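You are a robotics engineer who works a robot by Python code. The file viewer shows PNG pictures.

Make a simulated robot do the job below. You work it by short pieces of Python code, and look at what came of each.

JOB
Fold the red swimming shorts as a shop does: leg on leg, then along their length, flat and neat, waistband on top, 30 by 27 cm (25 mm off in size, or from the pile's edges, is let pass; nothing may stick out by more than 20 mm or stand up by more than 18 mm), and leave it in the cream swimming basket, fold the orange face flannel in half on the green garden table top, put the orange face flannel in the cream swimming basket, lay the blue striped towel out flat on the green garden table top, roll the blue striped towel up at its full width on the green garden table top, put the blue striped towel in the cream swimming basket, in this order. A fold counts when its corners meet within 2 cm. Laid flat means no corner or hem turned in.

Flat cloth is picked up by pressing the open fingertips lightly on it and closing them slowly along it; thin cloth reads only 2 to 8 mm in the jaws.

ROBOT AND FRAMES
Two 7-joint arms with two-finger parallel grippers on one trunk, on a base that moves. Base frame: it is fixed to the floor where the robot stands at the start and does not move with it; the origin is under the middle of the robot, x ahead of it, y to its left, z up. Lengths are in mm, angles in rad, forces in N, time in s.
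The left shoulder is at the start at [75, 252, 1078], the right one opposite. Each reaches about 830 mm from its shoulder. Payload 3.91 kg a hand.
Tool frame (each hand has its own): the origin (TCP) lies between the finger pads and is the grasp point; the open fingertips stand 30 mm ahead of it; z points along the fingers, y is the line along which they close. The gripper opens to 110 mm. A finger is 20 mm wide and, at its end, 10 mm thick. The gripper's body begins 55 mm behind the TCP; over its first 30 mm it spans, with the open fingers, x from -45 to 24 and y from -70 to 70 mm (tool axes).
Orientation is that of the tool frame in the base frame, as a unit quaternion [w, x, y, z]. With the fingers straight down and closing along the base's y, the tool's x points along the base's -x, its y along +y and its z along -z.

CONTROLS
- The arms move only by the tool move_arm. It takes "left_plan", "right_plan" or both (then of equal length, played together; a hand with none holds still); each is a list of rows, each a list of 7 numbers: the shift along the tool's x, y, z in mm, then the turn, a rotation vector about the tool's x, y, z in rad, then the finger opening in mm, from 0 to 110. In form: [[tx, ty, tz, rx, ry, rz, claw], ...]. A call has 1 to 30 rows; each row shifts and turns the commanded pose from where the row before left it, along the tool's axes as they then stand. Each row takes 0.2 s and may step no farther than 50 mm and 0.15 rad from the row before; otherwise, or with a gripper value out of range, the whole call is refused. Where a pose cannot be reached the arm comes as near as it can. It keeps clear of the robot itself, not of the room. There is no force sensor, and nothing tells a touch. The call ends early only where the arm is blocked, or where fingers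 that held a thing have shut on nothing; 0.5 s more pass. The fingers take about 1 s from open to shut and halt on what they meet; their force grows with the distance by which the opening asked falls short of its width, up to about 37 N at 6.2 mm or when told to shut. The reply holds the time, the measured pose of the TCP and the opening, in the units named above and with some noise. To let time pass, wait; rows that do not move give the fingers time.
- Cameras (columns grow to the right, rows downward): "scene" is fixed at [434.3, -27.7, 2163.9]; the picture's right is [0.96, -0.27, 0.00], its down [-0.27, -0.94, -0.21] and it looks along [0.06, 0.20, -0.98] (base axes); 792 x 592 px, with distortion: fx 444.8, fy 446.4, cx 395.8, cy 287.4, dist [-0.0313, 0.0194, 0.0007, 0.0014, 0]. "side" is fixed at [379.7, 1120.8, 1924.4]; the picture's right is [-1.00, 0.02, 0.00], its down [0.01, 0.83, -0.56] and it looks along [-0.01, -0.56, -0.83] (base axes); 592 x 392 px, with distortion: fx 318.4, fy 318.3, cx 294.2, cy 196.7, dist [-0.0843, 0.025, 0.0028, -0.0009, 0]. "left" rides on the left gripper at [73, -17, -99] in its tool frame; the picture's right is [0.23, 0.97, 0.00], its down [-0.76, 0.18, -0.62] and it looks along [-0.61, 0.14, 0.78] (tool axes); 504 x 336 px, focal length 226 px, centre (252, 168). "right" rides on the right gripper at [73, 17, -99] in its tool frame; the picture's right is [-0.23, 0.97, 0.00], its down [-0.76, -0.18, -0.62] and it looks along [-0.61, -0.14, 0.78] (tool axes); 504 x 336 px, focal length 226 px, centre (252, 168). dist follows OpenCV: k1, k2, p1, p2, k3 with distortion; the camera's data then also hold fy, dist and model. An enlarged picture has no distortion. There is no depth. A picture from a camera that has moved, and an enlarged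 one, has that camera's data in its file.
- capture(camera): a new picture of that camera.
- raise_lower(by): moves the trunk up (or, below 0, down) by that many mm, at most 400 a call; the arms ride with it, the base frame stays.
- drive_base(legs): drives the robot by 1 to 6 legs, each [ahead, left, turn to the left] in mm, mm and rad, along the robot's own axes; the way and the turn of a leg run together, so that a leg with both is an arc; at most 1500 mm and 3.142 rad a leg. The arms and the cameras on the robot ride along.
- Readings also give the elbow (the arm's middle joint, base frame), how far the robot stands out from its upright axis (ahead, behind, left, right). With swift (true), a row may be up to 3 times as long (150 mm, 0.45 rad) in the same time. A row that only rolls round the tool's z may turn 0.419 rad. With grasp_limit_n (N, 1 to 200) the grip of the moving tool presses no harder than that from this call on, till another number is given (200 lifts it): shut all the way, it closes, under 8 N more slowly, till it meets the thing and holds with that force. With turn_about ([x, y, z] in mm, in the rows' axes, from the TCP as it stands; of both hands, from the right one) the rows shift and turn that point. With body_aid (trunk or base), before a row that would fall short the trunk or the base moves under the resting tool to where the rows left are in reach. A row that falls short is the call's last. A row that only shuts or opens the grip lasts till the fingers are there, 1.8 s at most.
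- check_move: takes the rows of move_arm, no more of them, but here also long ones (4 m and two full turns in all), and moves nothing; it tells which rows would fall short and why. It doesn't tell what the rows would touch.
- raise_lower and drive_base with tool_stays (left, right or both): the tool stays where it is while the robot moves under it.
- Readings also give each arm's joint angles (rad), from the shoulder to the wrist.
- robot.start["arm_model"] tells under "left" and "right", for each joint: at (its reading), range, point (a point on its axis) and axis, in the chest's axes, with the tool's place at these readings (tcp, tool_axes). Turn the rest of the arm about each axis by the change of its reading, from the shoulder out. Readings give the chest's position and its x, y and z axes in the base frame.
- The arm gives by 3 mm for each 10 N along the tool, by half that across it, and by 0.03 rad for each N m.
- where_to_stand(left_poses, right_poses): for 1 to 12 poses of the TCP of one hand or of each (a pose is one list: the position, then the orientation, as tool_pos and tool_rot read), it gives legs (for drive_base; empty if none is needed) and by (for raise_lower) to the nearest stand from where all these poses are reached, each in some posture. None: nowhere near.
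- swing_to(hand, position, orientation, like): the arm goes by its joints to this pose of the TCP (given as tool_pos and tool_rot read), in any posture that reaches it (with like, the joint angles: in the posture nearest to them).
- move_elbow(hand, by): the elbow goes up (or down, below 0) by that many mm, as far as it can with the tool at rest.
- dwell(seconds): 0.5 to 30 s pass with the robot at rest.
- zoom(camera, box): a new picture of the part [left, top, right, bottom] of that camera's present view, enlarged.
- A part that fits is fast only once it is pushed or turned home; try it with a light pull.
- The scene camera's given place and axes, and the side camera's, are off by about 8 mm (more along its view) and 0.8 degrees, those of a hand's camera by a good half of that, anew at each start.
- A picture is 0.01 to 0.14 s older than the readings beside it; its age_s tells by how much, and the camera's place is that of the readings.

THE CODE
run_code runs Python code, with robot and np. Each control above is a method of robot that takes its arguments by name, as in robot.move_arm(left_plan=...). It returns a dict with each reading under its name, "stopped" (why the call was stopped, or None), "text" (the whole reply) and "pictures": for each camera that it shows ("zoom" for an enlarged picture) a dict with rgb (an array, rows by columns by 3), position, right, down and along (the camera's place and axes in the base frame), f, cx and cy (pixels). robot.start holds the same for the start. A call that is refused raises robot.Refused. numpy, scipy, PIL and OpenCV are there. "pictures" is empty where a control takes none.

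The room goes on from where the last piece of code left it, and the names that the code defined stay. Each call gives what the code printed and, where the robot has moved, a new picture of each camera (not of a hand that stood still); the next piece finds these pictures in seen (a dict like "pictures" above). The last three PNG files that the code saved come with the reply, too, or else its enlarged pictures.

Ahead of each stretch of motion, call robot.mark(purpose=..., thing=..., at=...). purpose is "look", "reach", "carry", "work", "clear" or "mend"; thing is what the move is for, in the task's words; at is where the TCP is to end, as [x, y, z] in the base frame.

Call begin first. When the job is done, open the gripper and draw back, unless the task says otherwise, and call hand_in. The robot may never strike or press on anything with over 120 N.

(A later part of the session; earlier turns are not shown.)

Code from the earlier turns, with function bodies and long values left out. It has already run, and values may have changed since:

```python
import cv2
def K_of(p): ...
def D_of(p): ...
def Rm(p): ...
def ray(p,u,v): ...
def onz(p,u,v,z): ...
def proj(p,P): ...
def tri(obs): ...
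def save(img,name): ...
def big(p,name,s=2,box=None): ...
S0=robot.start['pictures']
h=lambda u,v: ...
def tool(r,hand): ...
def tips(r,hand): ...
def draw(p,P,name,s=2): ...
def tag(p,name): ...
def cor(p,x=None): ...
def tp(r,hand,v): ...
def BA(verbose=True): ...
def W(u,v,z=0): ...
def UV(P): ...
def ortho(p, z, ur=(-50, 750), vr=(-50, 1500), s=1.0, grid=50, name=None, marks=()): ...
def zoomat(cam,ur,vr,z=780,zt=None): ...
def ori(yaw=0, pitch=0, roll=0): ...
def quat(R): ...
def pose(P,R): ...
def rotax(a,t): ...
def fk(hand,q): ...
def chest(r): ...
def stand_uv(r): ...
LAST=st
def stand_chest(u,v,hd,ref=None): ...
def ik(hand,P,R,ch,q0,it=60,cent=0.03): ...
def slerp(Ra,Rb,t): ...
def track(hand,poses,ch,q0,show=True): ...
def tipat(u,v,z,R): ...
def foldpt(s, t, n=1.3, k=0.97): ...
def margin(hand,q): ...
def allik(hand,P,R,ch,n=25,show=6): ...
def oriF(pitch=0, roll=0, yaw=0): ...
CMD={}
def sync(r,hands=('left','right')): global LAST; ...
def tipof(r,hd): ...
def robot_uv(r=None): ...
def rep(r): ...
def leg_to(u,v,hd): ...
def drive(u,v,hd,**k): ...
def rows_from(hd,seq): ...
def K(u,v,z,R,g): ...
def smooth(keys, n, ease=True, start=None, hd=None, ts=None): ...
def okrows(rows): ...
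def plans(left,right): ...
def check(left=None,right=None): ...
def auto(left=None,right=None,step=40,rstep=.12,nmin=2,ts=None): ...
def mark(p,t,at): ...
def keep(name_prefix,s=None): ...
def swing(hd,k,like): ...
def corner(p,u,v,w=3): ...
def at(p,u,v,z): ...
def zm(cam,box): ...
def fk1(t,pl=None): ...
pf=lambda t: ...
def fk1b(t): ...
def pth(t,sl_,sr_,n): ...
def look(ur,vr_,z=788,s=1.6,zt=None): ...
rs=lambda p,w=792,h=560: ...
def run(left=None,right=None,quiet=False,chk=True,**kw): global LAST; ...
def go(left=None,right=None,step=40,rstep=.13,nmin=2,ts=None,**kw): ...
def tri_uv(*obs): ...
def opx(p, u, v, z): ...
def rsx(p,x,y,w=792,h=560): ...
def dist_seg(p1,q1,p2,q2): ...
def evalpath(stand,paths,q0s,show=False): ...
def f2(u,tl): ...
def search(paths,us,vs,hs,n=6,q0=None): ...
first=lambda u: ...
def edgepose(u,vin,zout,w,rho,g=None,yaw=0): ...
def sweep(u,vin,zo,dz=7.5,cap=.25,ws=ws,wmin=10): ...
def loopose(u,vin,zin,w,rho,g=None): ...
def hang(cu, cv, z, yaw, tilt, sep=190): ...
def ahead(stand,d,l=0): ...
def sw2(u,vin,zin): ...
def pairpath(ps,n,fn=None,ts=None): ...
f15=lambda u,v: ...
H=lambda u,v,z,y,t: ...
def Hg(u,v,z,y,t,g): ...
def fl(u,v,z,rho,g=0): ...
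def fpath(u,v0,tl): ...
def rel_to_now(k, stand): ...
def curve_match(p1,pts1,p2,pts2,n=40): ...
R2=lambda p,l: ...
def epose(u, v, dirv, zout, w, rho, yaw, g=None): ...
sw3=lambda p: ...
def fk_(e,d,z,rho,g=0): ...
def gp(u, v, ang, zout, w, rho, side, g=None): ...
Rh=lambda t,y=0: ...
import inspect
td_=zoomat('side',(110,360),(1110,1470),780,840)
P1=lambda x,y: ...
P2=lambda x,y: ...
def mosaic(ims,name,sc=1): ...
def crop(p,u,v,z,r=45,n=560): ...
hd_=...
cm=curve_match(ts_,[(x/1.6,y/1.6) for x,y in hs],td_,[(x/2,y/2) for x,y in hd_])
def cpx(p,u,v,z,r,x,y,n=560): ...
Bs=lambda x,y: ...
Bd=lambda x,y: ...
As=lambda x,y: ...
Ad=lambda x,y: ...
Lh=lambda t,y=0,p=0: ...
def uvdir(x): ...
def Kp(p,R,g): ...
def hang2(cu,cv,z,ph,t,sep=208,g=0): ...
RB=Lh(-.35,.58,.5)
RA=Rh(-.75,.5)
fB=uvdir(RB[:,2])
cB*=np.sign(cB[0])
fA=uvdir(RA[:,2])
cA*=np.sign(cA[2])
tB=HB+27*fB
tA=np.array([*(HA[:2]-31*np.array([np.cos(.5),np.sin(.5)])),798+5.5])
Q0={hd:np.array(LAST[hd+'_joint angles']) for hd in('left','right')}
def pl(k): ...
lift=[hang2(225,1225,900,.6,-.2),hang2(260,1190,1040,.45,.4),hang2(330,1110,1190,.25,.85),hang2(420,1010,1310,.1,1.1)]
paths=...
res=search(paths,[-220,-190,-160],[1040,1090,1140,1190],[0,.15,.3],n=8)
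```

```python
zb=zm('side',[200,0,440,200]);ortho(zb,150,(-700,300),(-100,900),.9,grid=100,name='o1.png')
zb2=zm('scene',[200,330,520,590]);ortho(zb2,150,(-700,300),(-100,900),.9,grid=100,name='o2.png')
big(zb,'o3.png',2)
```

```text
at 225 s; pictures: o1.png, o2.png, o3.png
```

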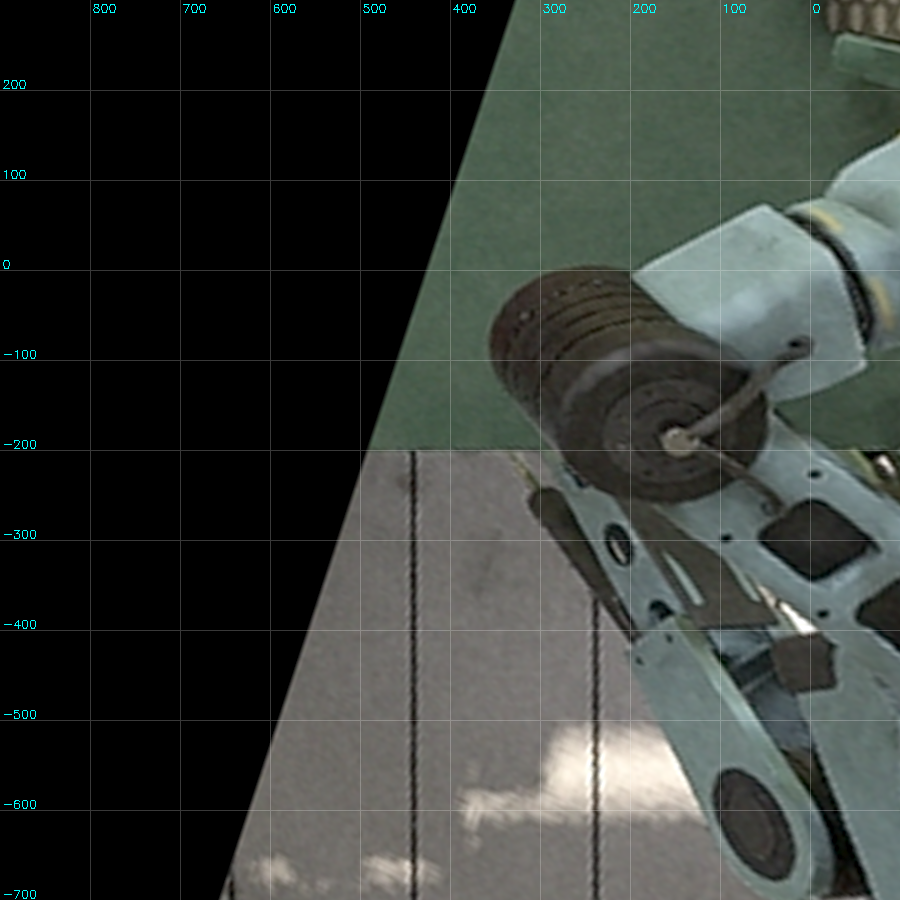

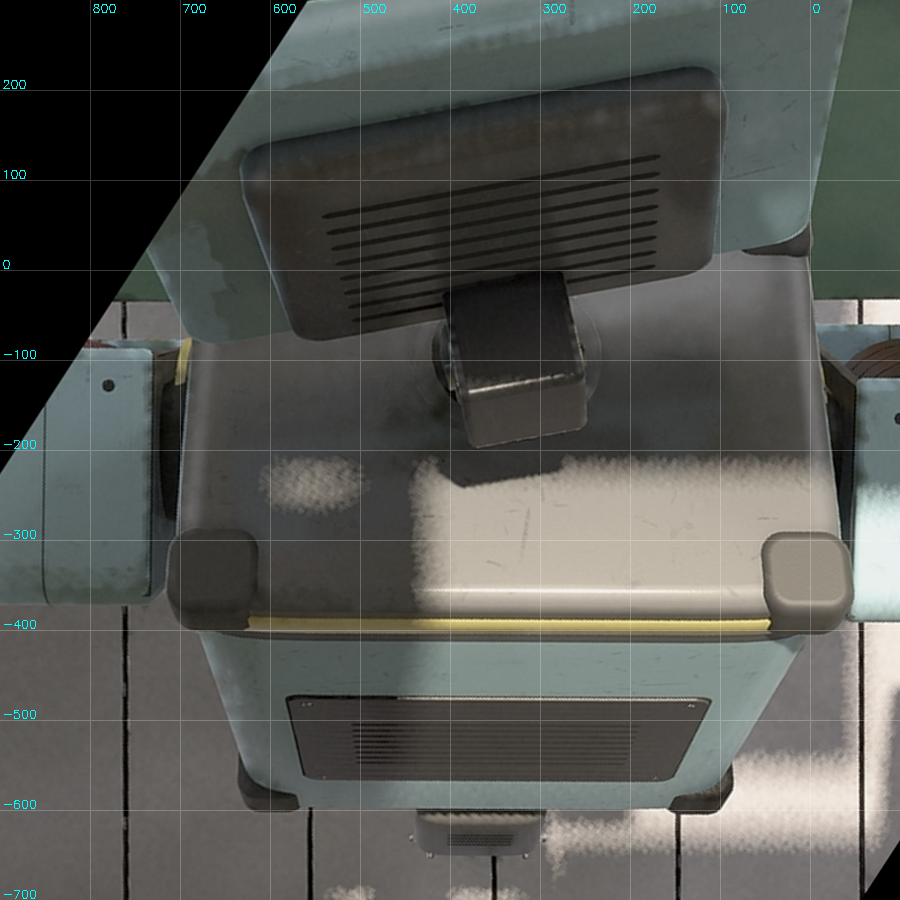

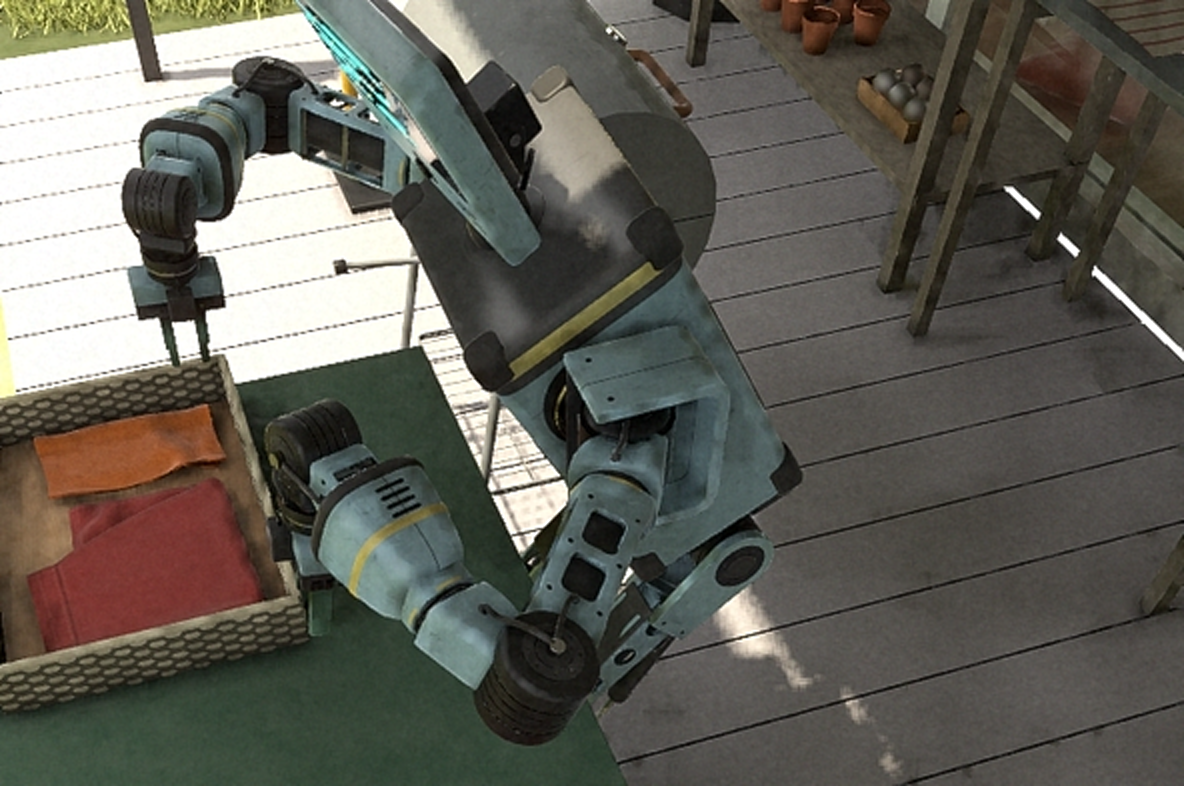

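```python
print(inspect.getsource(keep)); print(UV(np.array([0,0,0.])),UV(np.array(S0['side']['position'])),UV(np.array(S0['scene']['position'])))
import os,glob
print(sorted(glob.glob('*.png'))[:80])
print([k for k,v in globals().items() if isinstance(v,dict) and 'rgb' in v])
im=S0['side']['rgb'][0:200,230:430];save(np.clip((cv2.resize(im,None,fx=5,fy=5,interpolation=cv2.INTER_CUBIC)/255.)**.7*255,0,255).astype(np.uint8),'o1.png')
```

```text
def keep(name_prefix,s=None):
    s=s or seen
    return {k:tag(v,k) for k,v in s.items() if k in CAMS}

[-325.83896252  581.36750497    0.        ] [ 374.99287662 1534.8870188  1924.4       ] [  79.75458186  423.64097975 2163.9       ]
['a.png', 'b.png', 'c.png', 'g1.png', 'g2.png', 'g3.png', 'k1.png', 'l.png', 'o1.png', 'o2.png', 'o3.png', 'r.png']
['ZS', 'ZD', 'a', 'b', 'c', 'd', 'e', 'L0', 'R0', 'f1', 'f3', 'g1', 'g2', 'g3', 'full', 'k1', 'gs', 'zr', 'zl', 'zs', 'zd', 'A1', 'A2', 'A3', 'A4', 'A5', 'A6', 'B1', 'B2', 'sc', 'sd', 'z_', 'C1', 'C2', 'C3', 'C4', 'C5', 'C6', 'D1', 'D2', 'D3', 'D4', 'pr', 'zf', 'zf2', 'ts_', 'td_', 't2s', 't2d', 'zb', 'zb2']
at 225 s; pictures: o1.png
```

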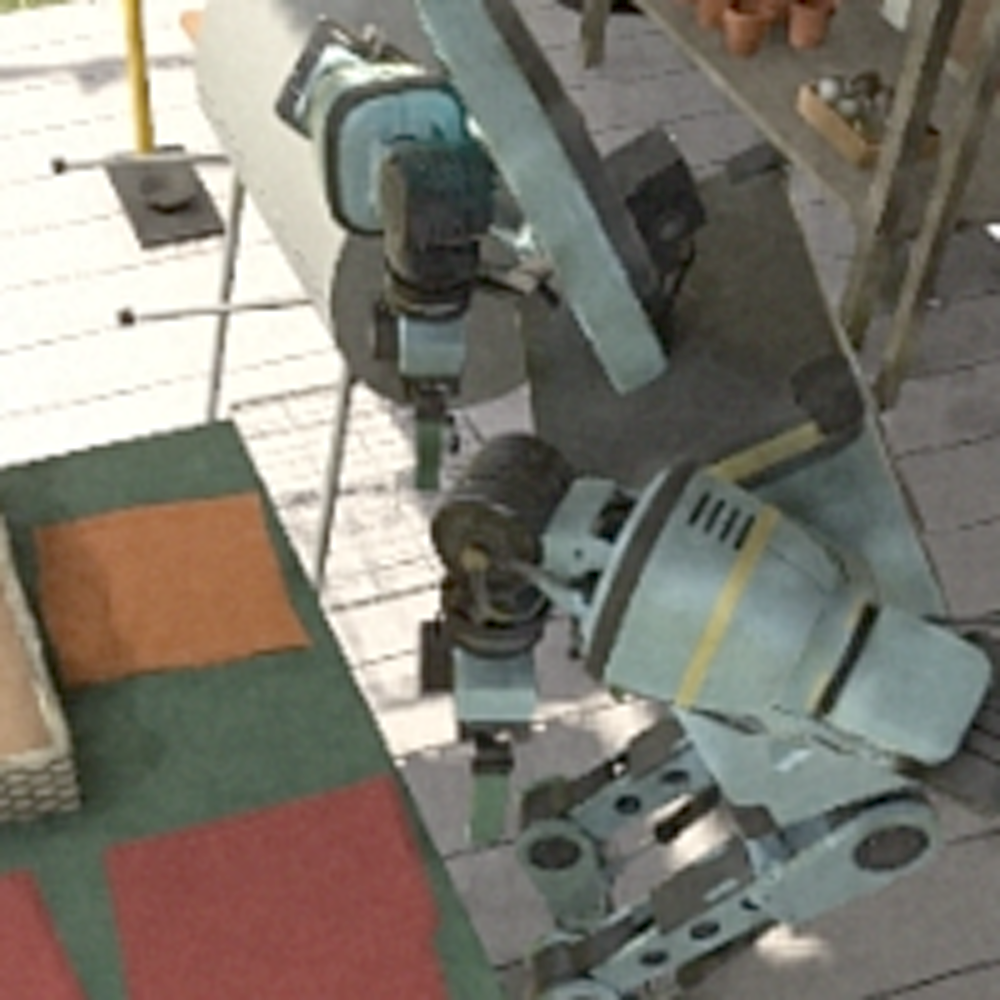

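```python
im=S0['side']['rgb'][130:290,280:440];save(np.clip((cv2.resize(im,None,fx=6,fy=6,interpolation=cv2.INTER_CUBIC)/255.)**.7*255,0,255).astype(np.uint8),'o1.png')
ortho(S0['side'],30,(-750,50),(150,1050),1,grid=100,name='o2.png')
```

```text
at 225 s; pictures: o1.png, o2.png
```

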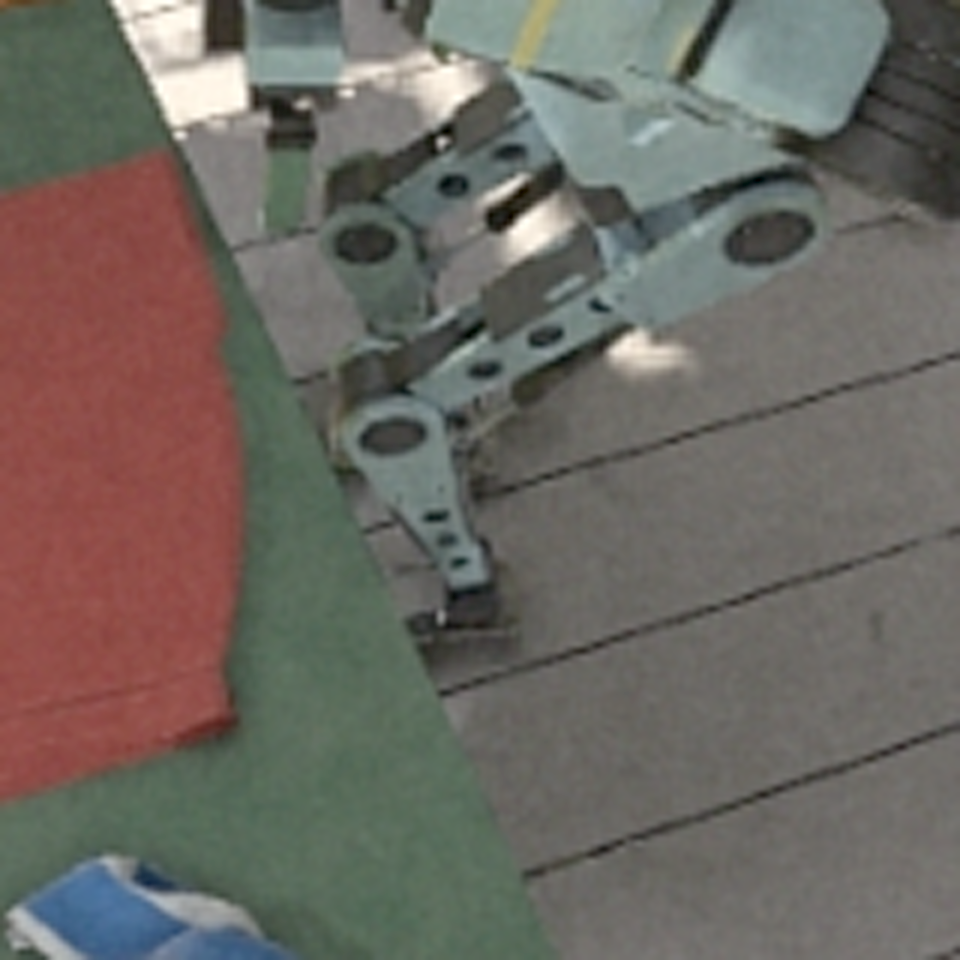

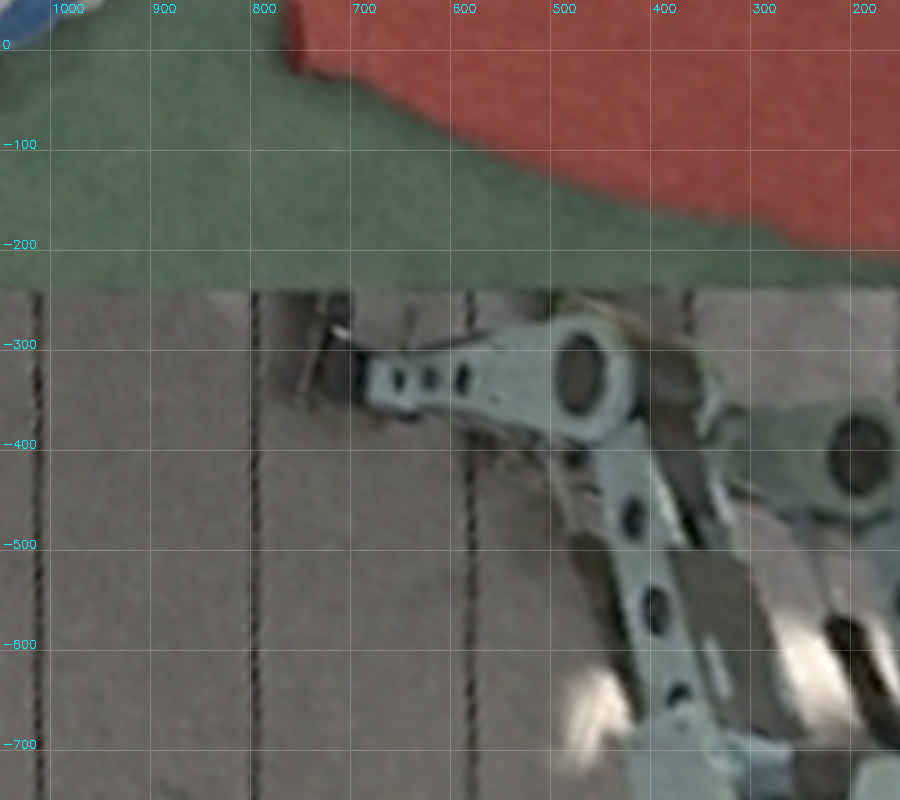

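```python
S1=(-195,1150,.27)
paths={'left':[Kp(tB-75*fB,RB,34),Kp(tB,RB,34)]+[x[0] for x in lift[:3]],'right':[Kp(tA-40*fA+[0,0,25],RA,34),Kp(tA,RA,34)]+[x[1] for x in lift[:3]]}
print(evalpath(S1,paths,Q0,show=True))
mark('reach','blue striped towel',W(*tB))
drive(*S1)
```

```text
left [ 160. 1348.  896.] [ 1.39  0.65 -0.8   2.12  1.59 -1.6  -0.09] err 0 m 0.40 elb [298. 435. -29.] wr [346. 195. 159.]
left [ 157. 1306.  834.] [ 1.32  0.59 -0.95  2.1   1.43 -1.48 -0.1 ] err 0 m 0.42 elb [306. 416. -55.] wr [365. 155.  98.]
left [ 171. 1314.  929.] [ 2.12  0.46 -1.48  1.96  1.81 -1.6   0.27] err 0 m 0.41 elb [284. 374. 164.] wr [314.  70. 214.]
left [ 204. 1279. 1068.] [ 2.6   0.26 -1.54  1.97  1.69 -1.65  0.3 ] err 0 m 0.35 elb [188. 310. 283.] wr [175.   2. 278.]
left [ 282. 1205. 1210.] [ 2.7   0.02 -1.38  1.61  1.31 -1.74 -0.04] err 0 m 0.26 elb [158. 228. 304.] wr [115. -74. 350.]
right [ 316. 1187.  880.] [ 2.29  0.09 -2.19  1.02  2.45 -1.83 -1.06] err 0 m 0.18 elb [ 283. -256.  205.] wr [531. -74. 231.]
right [ 292. 1174.  825.] [ 2.19  0.16 -2.14  1.15  2.34 -1.72 -0.98] err 0 m 0.28 elb [ 300. -279.  180.] wr [536. -80. 171.]
right [ 289. 1143.  929.] [ 2.48  0.52 -1.96  1.79  2.   -1.45 -0.75] err 0 m 0.48 elb [ 214. -392.  233.] wr [ 372. -127.  248.]
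right [ 295. 1091. 1068.] [ 2.55  0.88 -1.54  2.16  1.66 -1.54 -0.45] err 0 m 0.35 elb [ 150. -489.  196.] wr [ 206. -203.  297.]
right [ 334. 1004. 1210.] [ 2.61  1.07 -1.25  2.14  1.43 -1.69 -0.52] err 0 m 0.32 elb [ 105. -530.  165.] wr [ 111. -282.  348.]
(np.float64(0.18), np.float64(0.5), 208, 5)
t 232.6 stopped None stand [-195.0, 1156.0, 0.256] chestz 1094
 left tip [ 160.3 1516.5  960.6] meas-cmd [0. 0. 0.] rot 0.000 w 59.5 q [ 2.07  1.05 -1.19  2.22  1.62 -1.79  1.16] elbow [ -67. 1730. 1087.]
 right tip [ 339.3 1038.1  930.7] meas-cmd [0. 0. 0.] rot 0.000 w 28.7 q [ 2.23  0.91 -1.51  1.96  1.65 -1.66 -0.52] elbow [ 223.  749. 1112.]
at 233 s; pictures: scene, right, left, side
```

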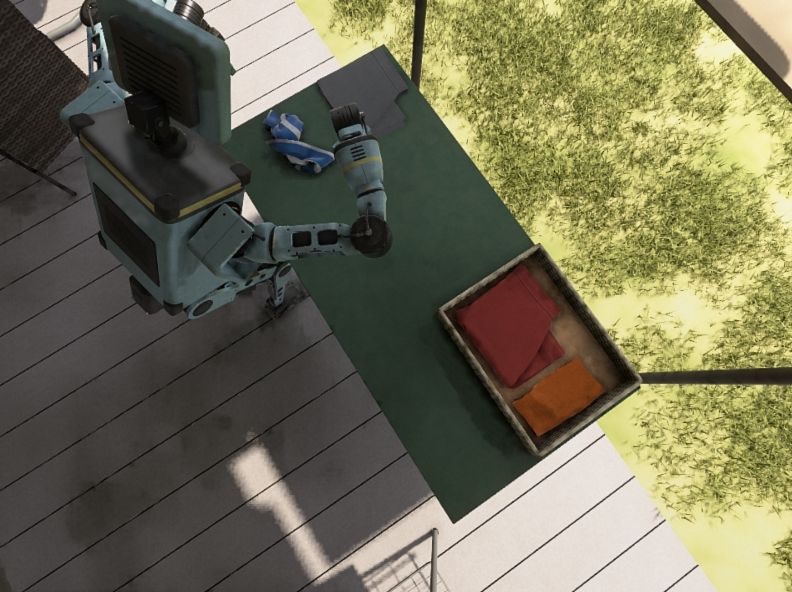

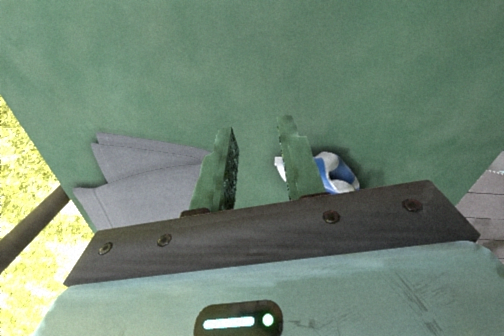

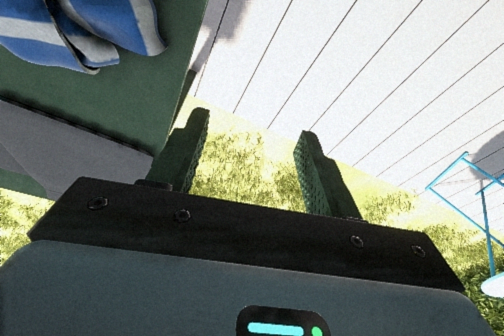

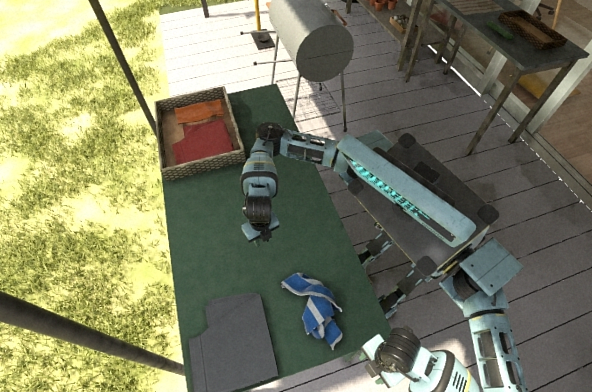

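```python
hovL=Kp(tB-62*fB-11*cB,RB,34);hovR=Kp(tA-48*fA-8*cA,RA,34)
midL=K(150,1385,925,slerp(CMD['left'][1],RB,.75),40);midR=K(325,1160,890,slerp(CMD['right'][1],RA,.75),34)
go([midL,hovL],[midR,hovR],ts=[.68,1],step=35)
pl_=tag(robot.capture(camera='left')['pictures']['left'],'left');pr_=tag(robot.capture(camera='right')['pictures']['right'],'right')
def overlay(p,pts,name,sc=2.2,col=(255,255,0)):
    im=cv2.resize(p['rgb'],None,fx=sc,fy=sc,interpolation=cv2.INTER_CUBIC);im=np.clip((im/255.)**.75*255,0,255).astype(np.uint8)
    for q in pts:
        x=proj(cor(p),W(*q))[0];cv2.circle(im,(int((x[0]+.5)*sc),int((x[1]+.5)*sc)),4,col,-1)
    save(im,name)
hem=[p for p,_ in cm]
overlay(pl_,hem,'o1.png');overlay(pr_,hem,'o2.png')
big(zoomat('side',(110,360),(1110,1400),780,860),'o3.png',2)
```

```text
t 236.4 stopped None stand [-195.0, 1156.0, 0.256] chestz 1094
 left tip [ 148.4 1319.8  863.5] meas-cmd [-0.3  0.2 -0.2] rot 0.003 w 34.3 q [ 1.68  0.82 -1.21  2.2   1.7  -1.27 -0.05] elbow [ -18. 1691.  990.]
 right tip [ 307.4 1183.   832.8] meas-cmd [-0.4  0.3 -0.2] rot 0.006 w 34.6 q [ 2.09  0.09 -1.89  0.92  2.15 -1.94 -0.99] elbow [ 266. 1009. 1069.]
at 236 s; pictures: scene, right, left, side, o1.png, o2.png, o3.png
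```

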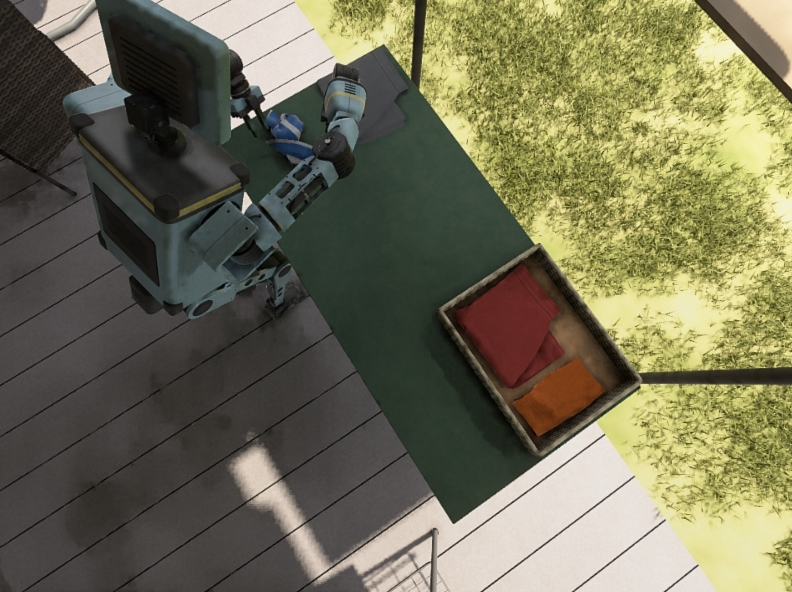

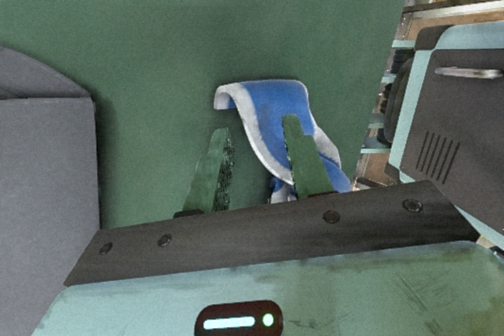

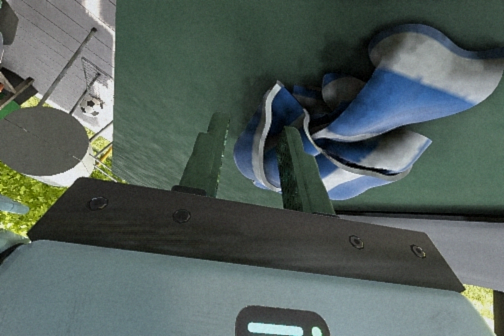

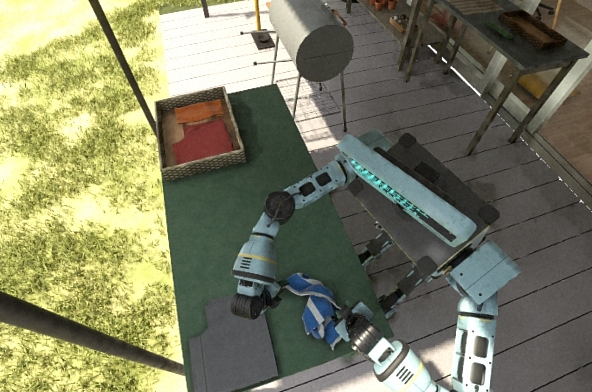

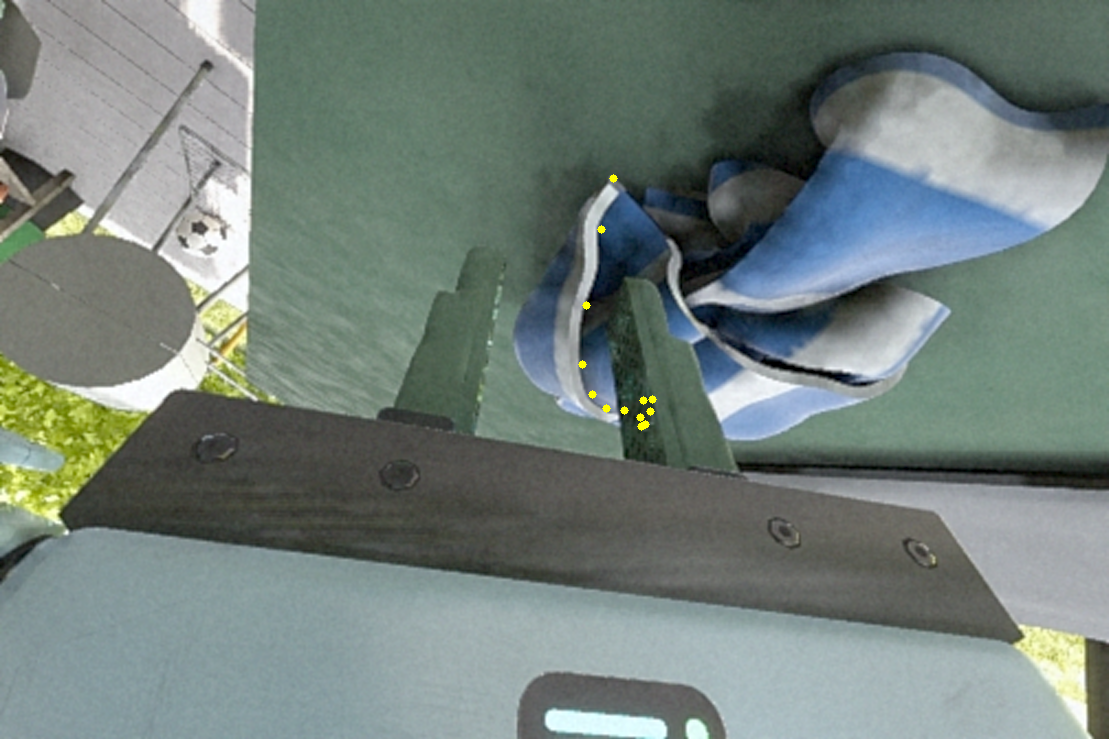

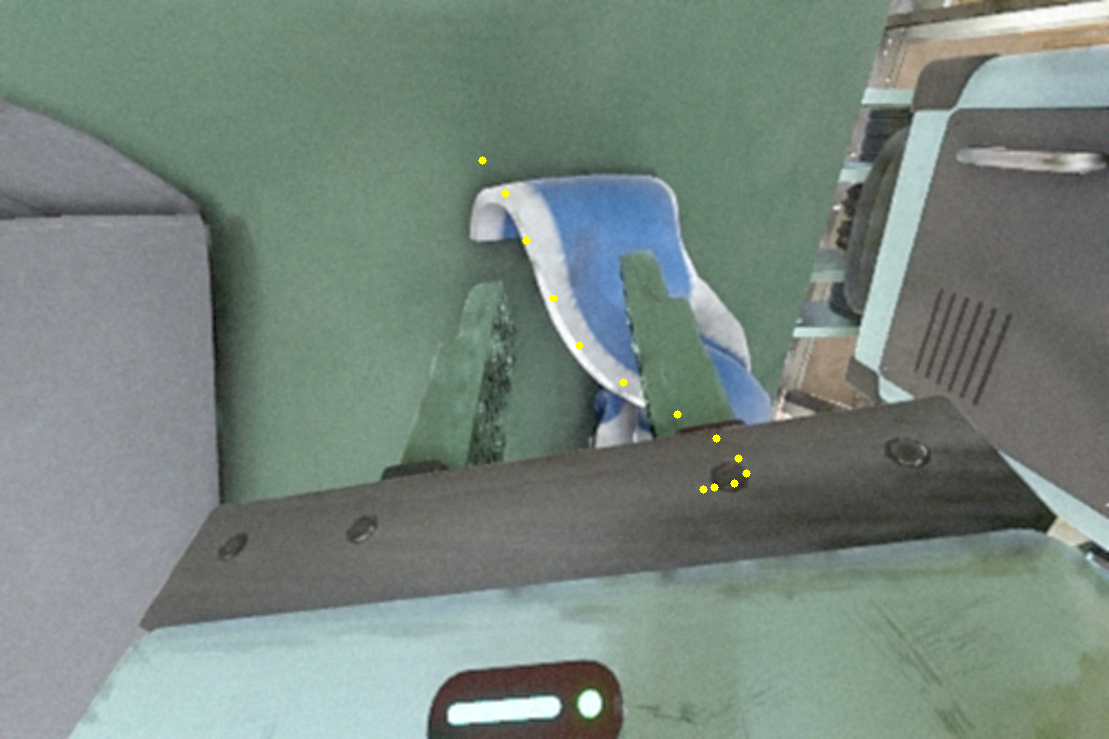

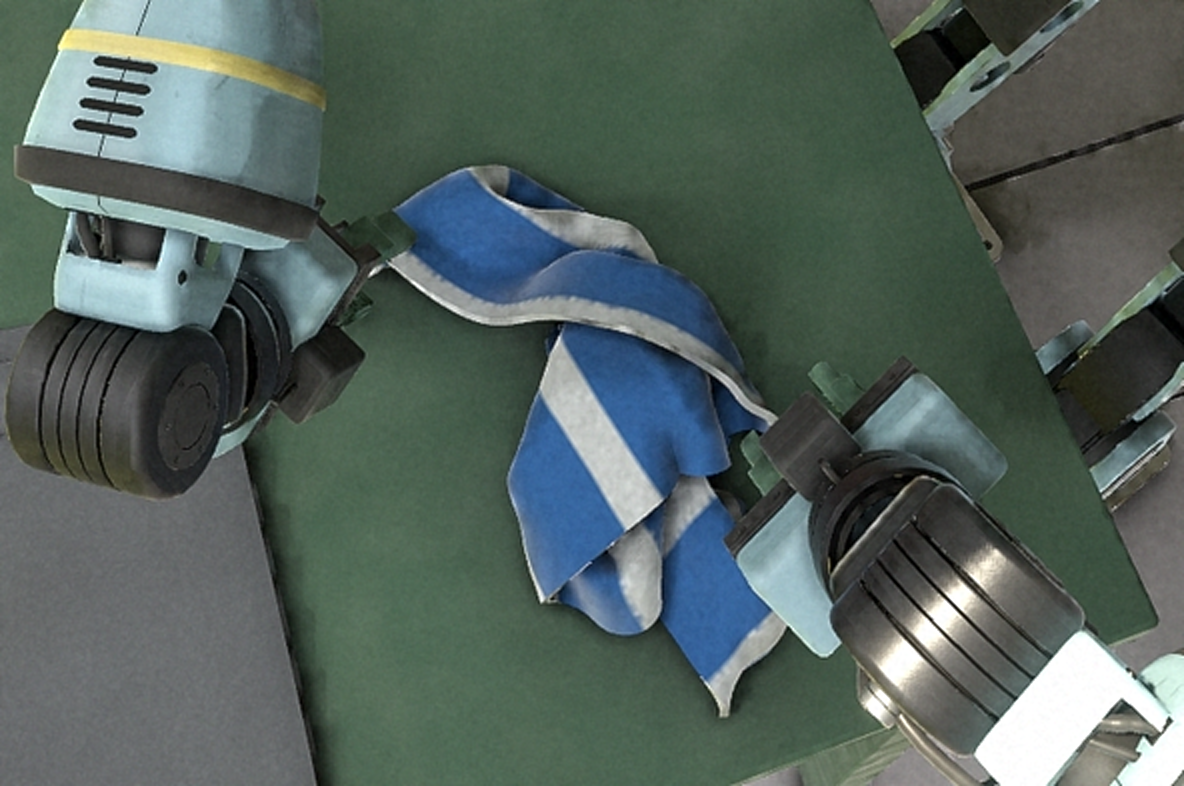

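```python
sdz=zoomat('side',(110,420),(1090,1400),780,860)
f=lambda x,y:(pr_,x/2.2-.5,y/2.2-.5)
print('sample corner from fixed',tri_uv(P1(1082,520),P2(245,249)),'from right cam',at(*f(203,213),795))
print('A flap tip right cam',at(*f(472,240),780),'side',at(*Ad(777,331),780), tri_uv(f(472,240),Ad(777,331)))
print(curve_match(pr_,[f(*p)[1:] for p in [(478,205),(490,200),(505,208),(522,235),(540,285),(560,335),(590,378)]],td_,[(x/2,y/2) for x,y in [(376,212),(370,195)]+hd_[:7]]))
tips=[]
for hd in('left','right'):
    p,R=tool(LAST,hd);w=LAST[hd+'_gripper_width']
    for sy in(-1,1):
        for sx in(-1,1): tips.append(UV(p+R[:,2]*30+R[:,1]*sy*(w/2+5)+R[:,0]*sx*10))
overlay(sdz,tips+[t-[0,0,5.5] for t in tips],'o1.png',2.2)
```

```text
sample corner from fixed (array([ 398.3, 1165.3,  789.8]), [0.2, 0.2]) from right cam [ 390.8 1171.4  795. ]
A flap tip right cam [ 309.1 1176.5  780. ] side [ 315.2 1165.8  780. ] (array([ 317.4, 1172.7,  795.4]), [2.3, 2.3])
[(array([ 298.5, 1165.2,  766. ]), 0.0), (array([ 316. , 1161.3,  798.9]), 0.0), (array([ 316.5, 1162.8,  807.8]), 0.0), (array([ 306. , 1170.8,  804.2]), 0.0), (array([ 290.2, 1189. ,  798.2]), 0.0), (array([ 279.6, 1206.8,  802.8]), 1.3), (array([ 282.5, 1214.6,  825.6]), 2.8)]
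at 236 s; pictures: o1.png
```

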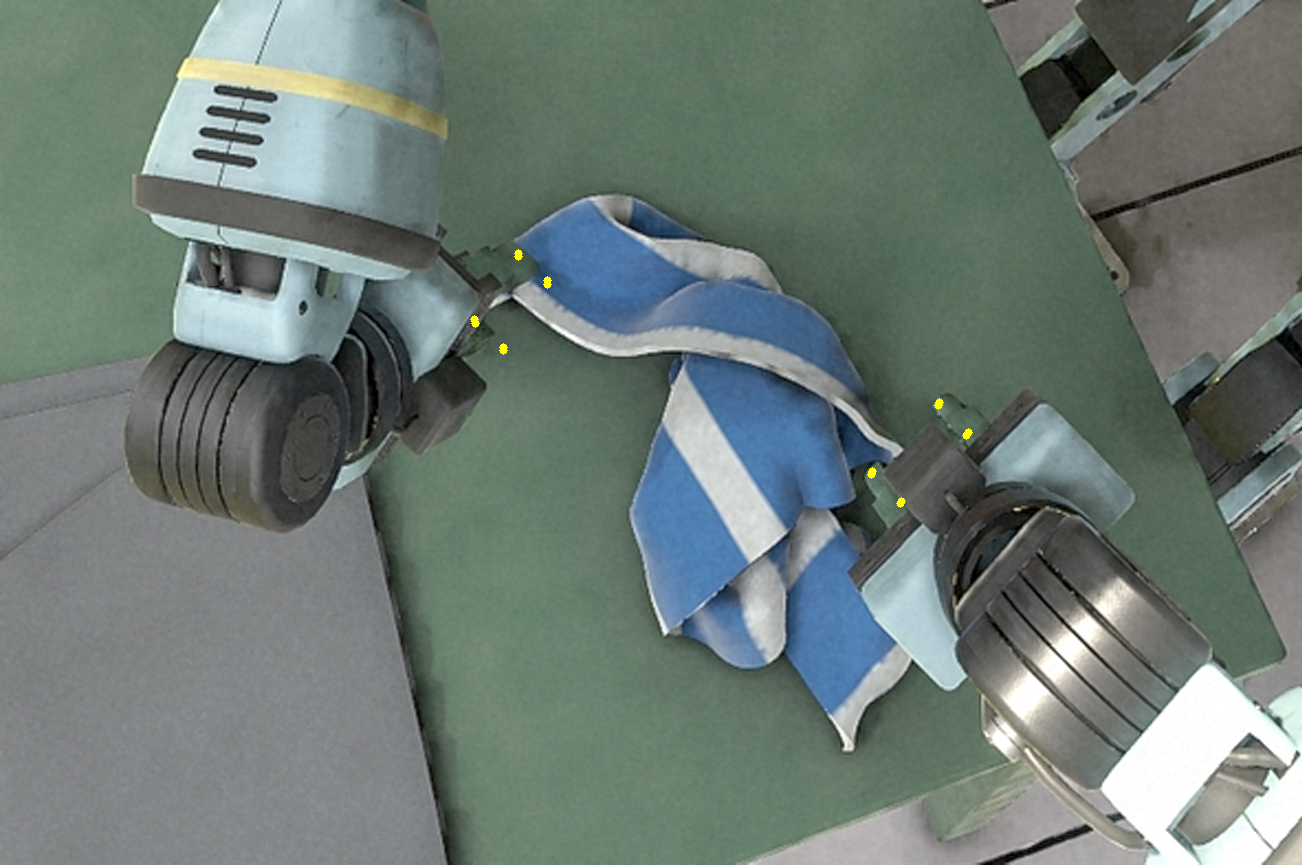

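```python
tA2=tA+[-7,8,0]
mark('reach','blue striped towel',W(*tA2))
go([Kp(tB-25*fB-11*cB,RB,34),Kp(tB-11*cB,RB,34)],[Kp(tA2-16*fA-7*cA,RA,34),Kp(tA2,RA,34)],ts=[.6,1],step=14)
pl_=tag(robot.capture(camera='left')['pictures']['left'],'left');pr_=tag(robot.capture(camera='right')['pictures']['right'],'right')
overlay(pl_,[],'o1.png');overlay(pr_,[],'o2.png')
big(zoomat('side',(110,360),(1110,1400),780,860),'o3.png',2)
```

```text
t 238.4 stopped None stand [-195.0, 1156.0, 0.256] chestz 1088
 left tip [ 145.5 1284.3  812.6] meas-cmd [-0.7 -0.3  0. ] rot 0.002 w 34.3 q [ 1.6   0.73 -1.28  2.19  1.53 -1.22  0.01] elbow [  -3. 1671.  955.]
 right tip [ 266.3 1172.4  803.1] meas-cmd [-0.5  0.2 -0.4] rot 0.004 w 33.6 q [ 2.07  0.2  -1.87  1.18  2.14 -1.83 -0.85] elbow [ 273.  976. 1054.]
at 238 s; pictures: scene, right, left, side, o1.png, o2.png, o3.png
```

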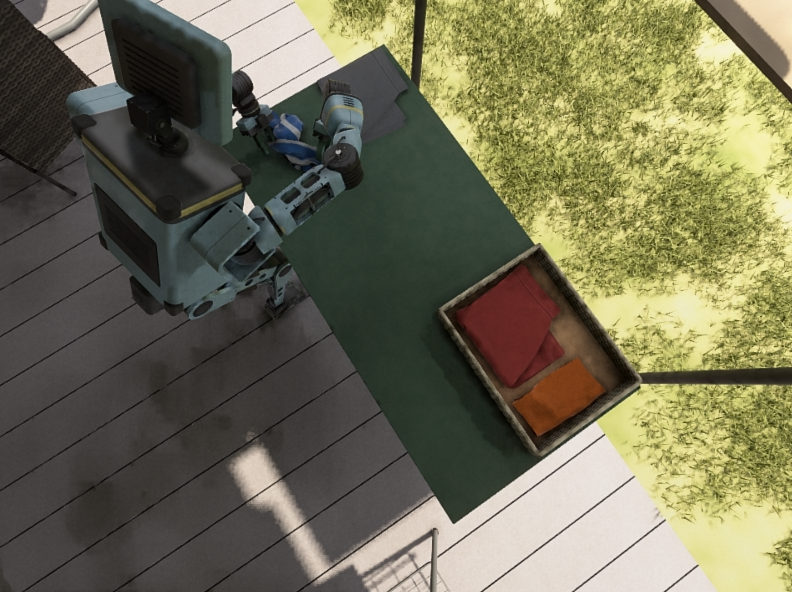

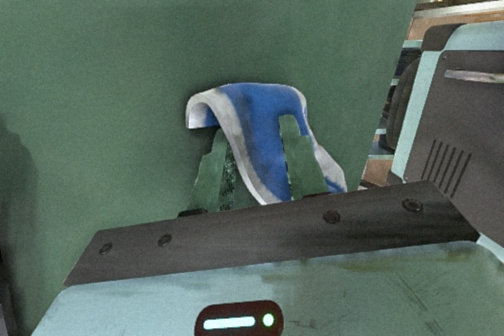

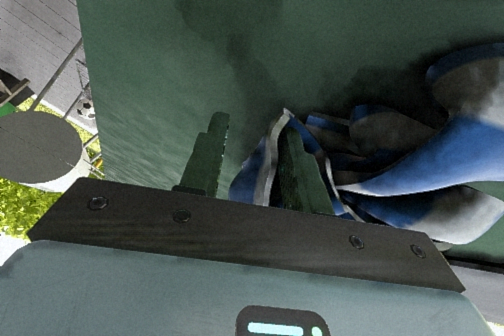

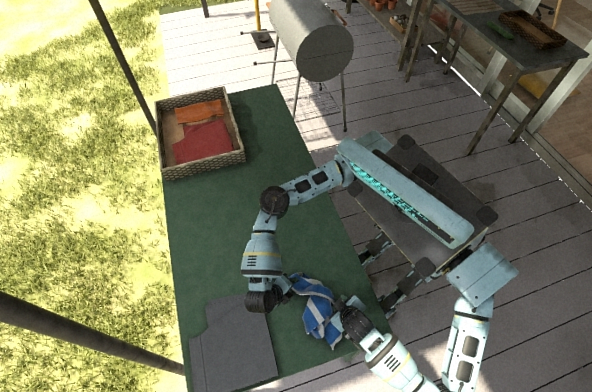

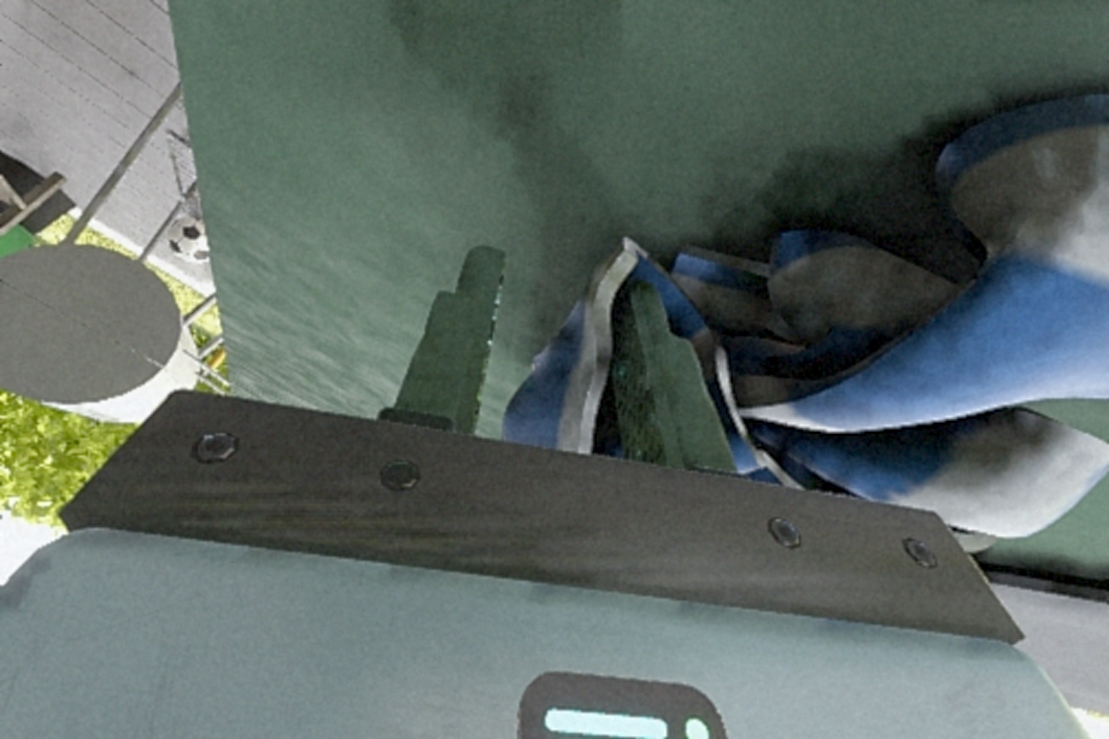

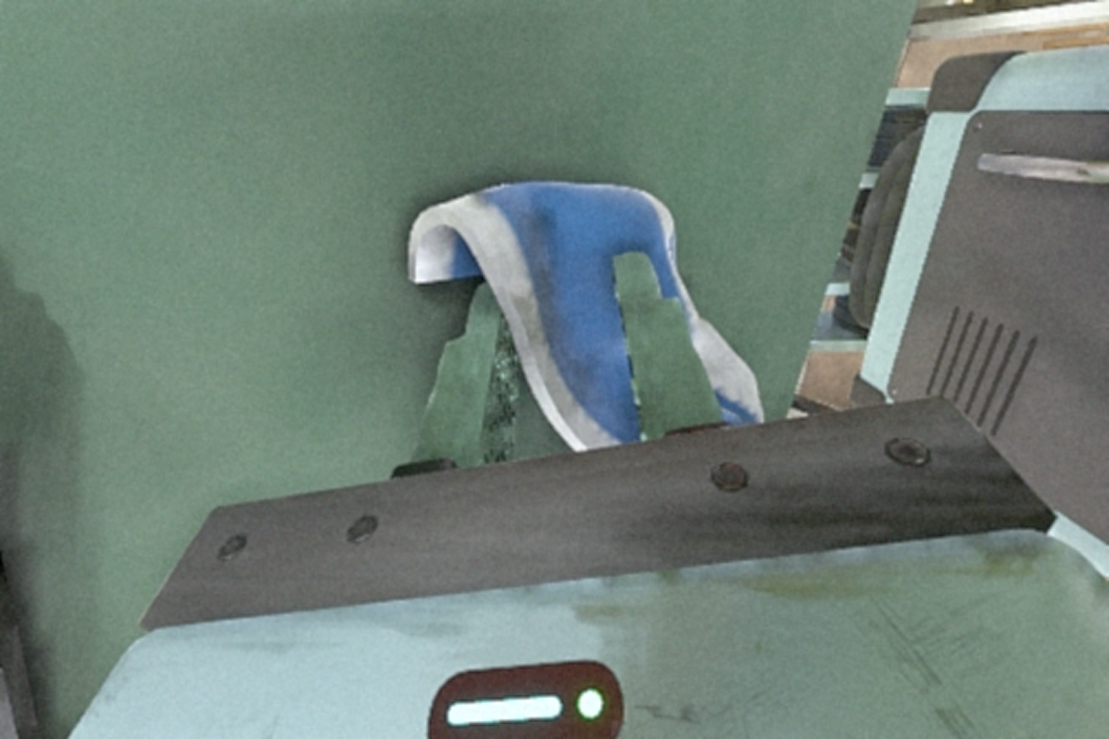

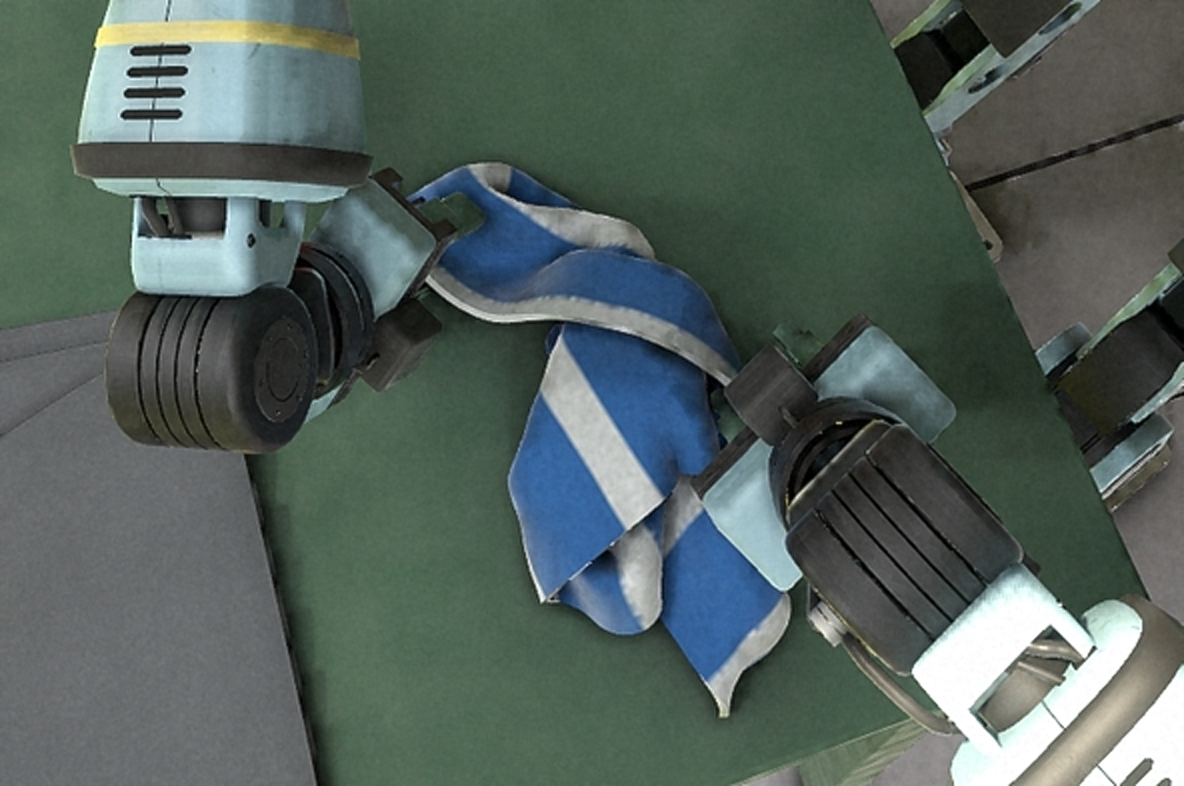

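```python
ws=[27,20,13,6,0,0,0]
Lr=[Kp(tB+(-11+8*min(1,(34-w)/28))*cB,RB,w) for w in ws];Rr=[Kp(tA2+(9*min(1,(34-w)/21))*cA,RA,w) for w in ws]
run(Lr,Rr)
mark('carry','blue striped towel',W(250,1190,1000))
l1,r1=hang2(215,1228,900,.66,-.25,sep=190);l2,r2=hang2(245,1205,1000,.5,.25,sep=205)
l1=(l1[0],slerp(RB,l1[1],.65),0)
go([l1,l2],[r1,r2],step=32,ts=[.5,1])
pl_=tag(robot.capture(camera='left')['pictures']['left'],'left');pr_=tag(robot.capture(camera='right')['pictures']['right'],'right')
overlay(pl_,[],'o1.png');overlay(pr_,[],'o2.png')
big(zoomat('side',(110,400),(1050,1440),780,1020),'o3.png',2)
```

```text
t 241.0 stopped None stand [-195.0, 1156.0, 0.256] chestz 1088
 left tip [ 153.  1287.1  810.3] meas-cmd [-0.2 -0.5  0.1] rot 0.002 w 2.8 q [ 1.6   0.73 -1.28  2.16  1.54 -1.22 -0.02] elbow [  -3. 1670.  954.]
 right tip [ 260.8 1169.3  809.9] meas-cmd [-0.3  0.3  0.3] rot 0.004 w 2.8 q [ 2.08  0.22 -1.86  1.23  2.15 -1.83 -0.82] elbow [ 274.  969. 1058.]
t 243.9 stopped None stand [-195.0, 1156.0, 0.256] chestz 1088
 left tip [ 194.8 1293.9 1000.1] meas-cmd [-0.9 -1.   0.1] rot 0.004 w 2.8 q [ 2.44  0.33 -1.44  2.04  1.72 -1.73  0.39] elbow [  95. 1570. 1183.]
 right tip [ 293.1 1115.   999.5] meas-cmd [-1.  -0.  -0.5] rot 0.003 w 2.8 q [ 2.59  0.78 -1.67  2.11  1.76 -1.48 -0.48] elbow [ 221.  782. 1193.]
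at 245 s; pictures: scene, right, left, side, o1.png, o2.png, o3.png
```

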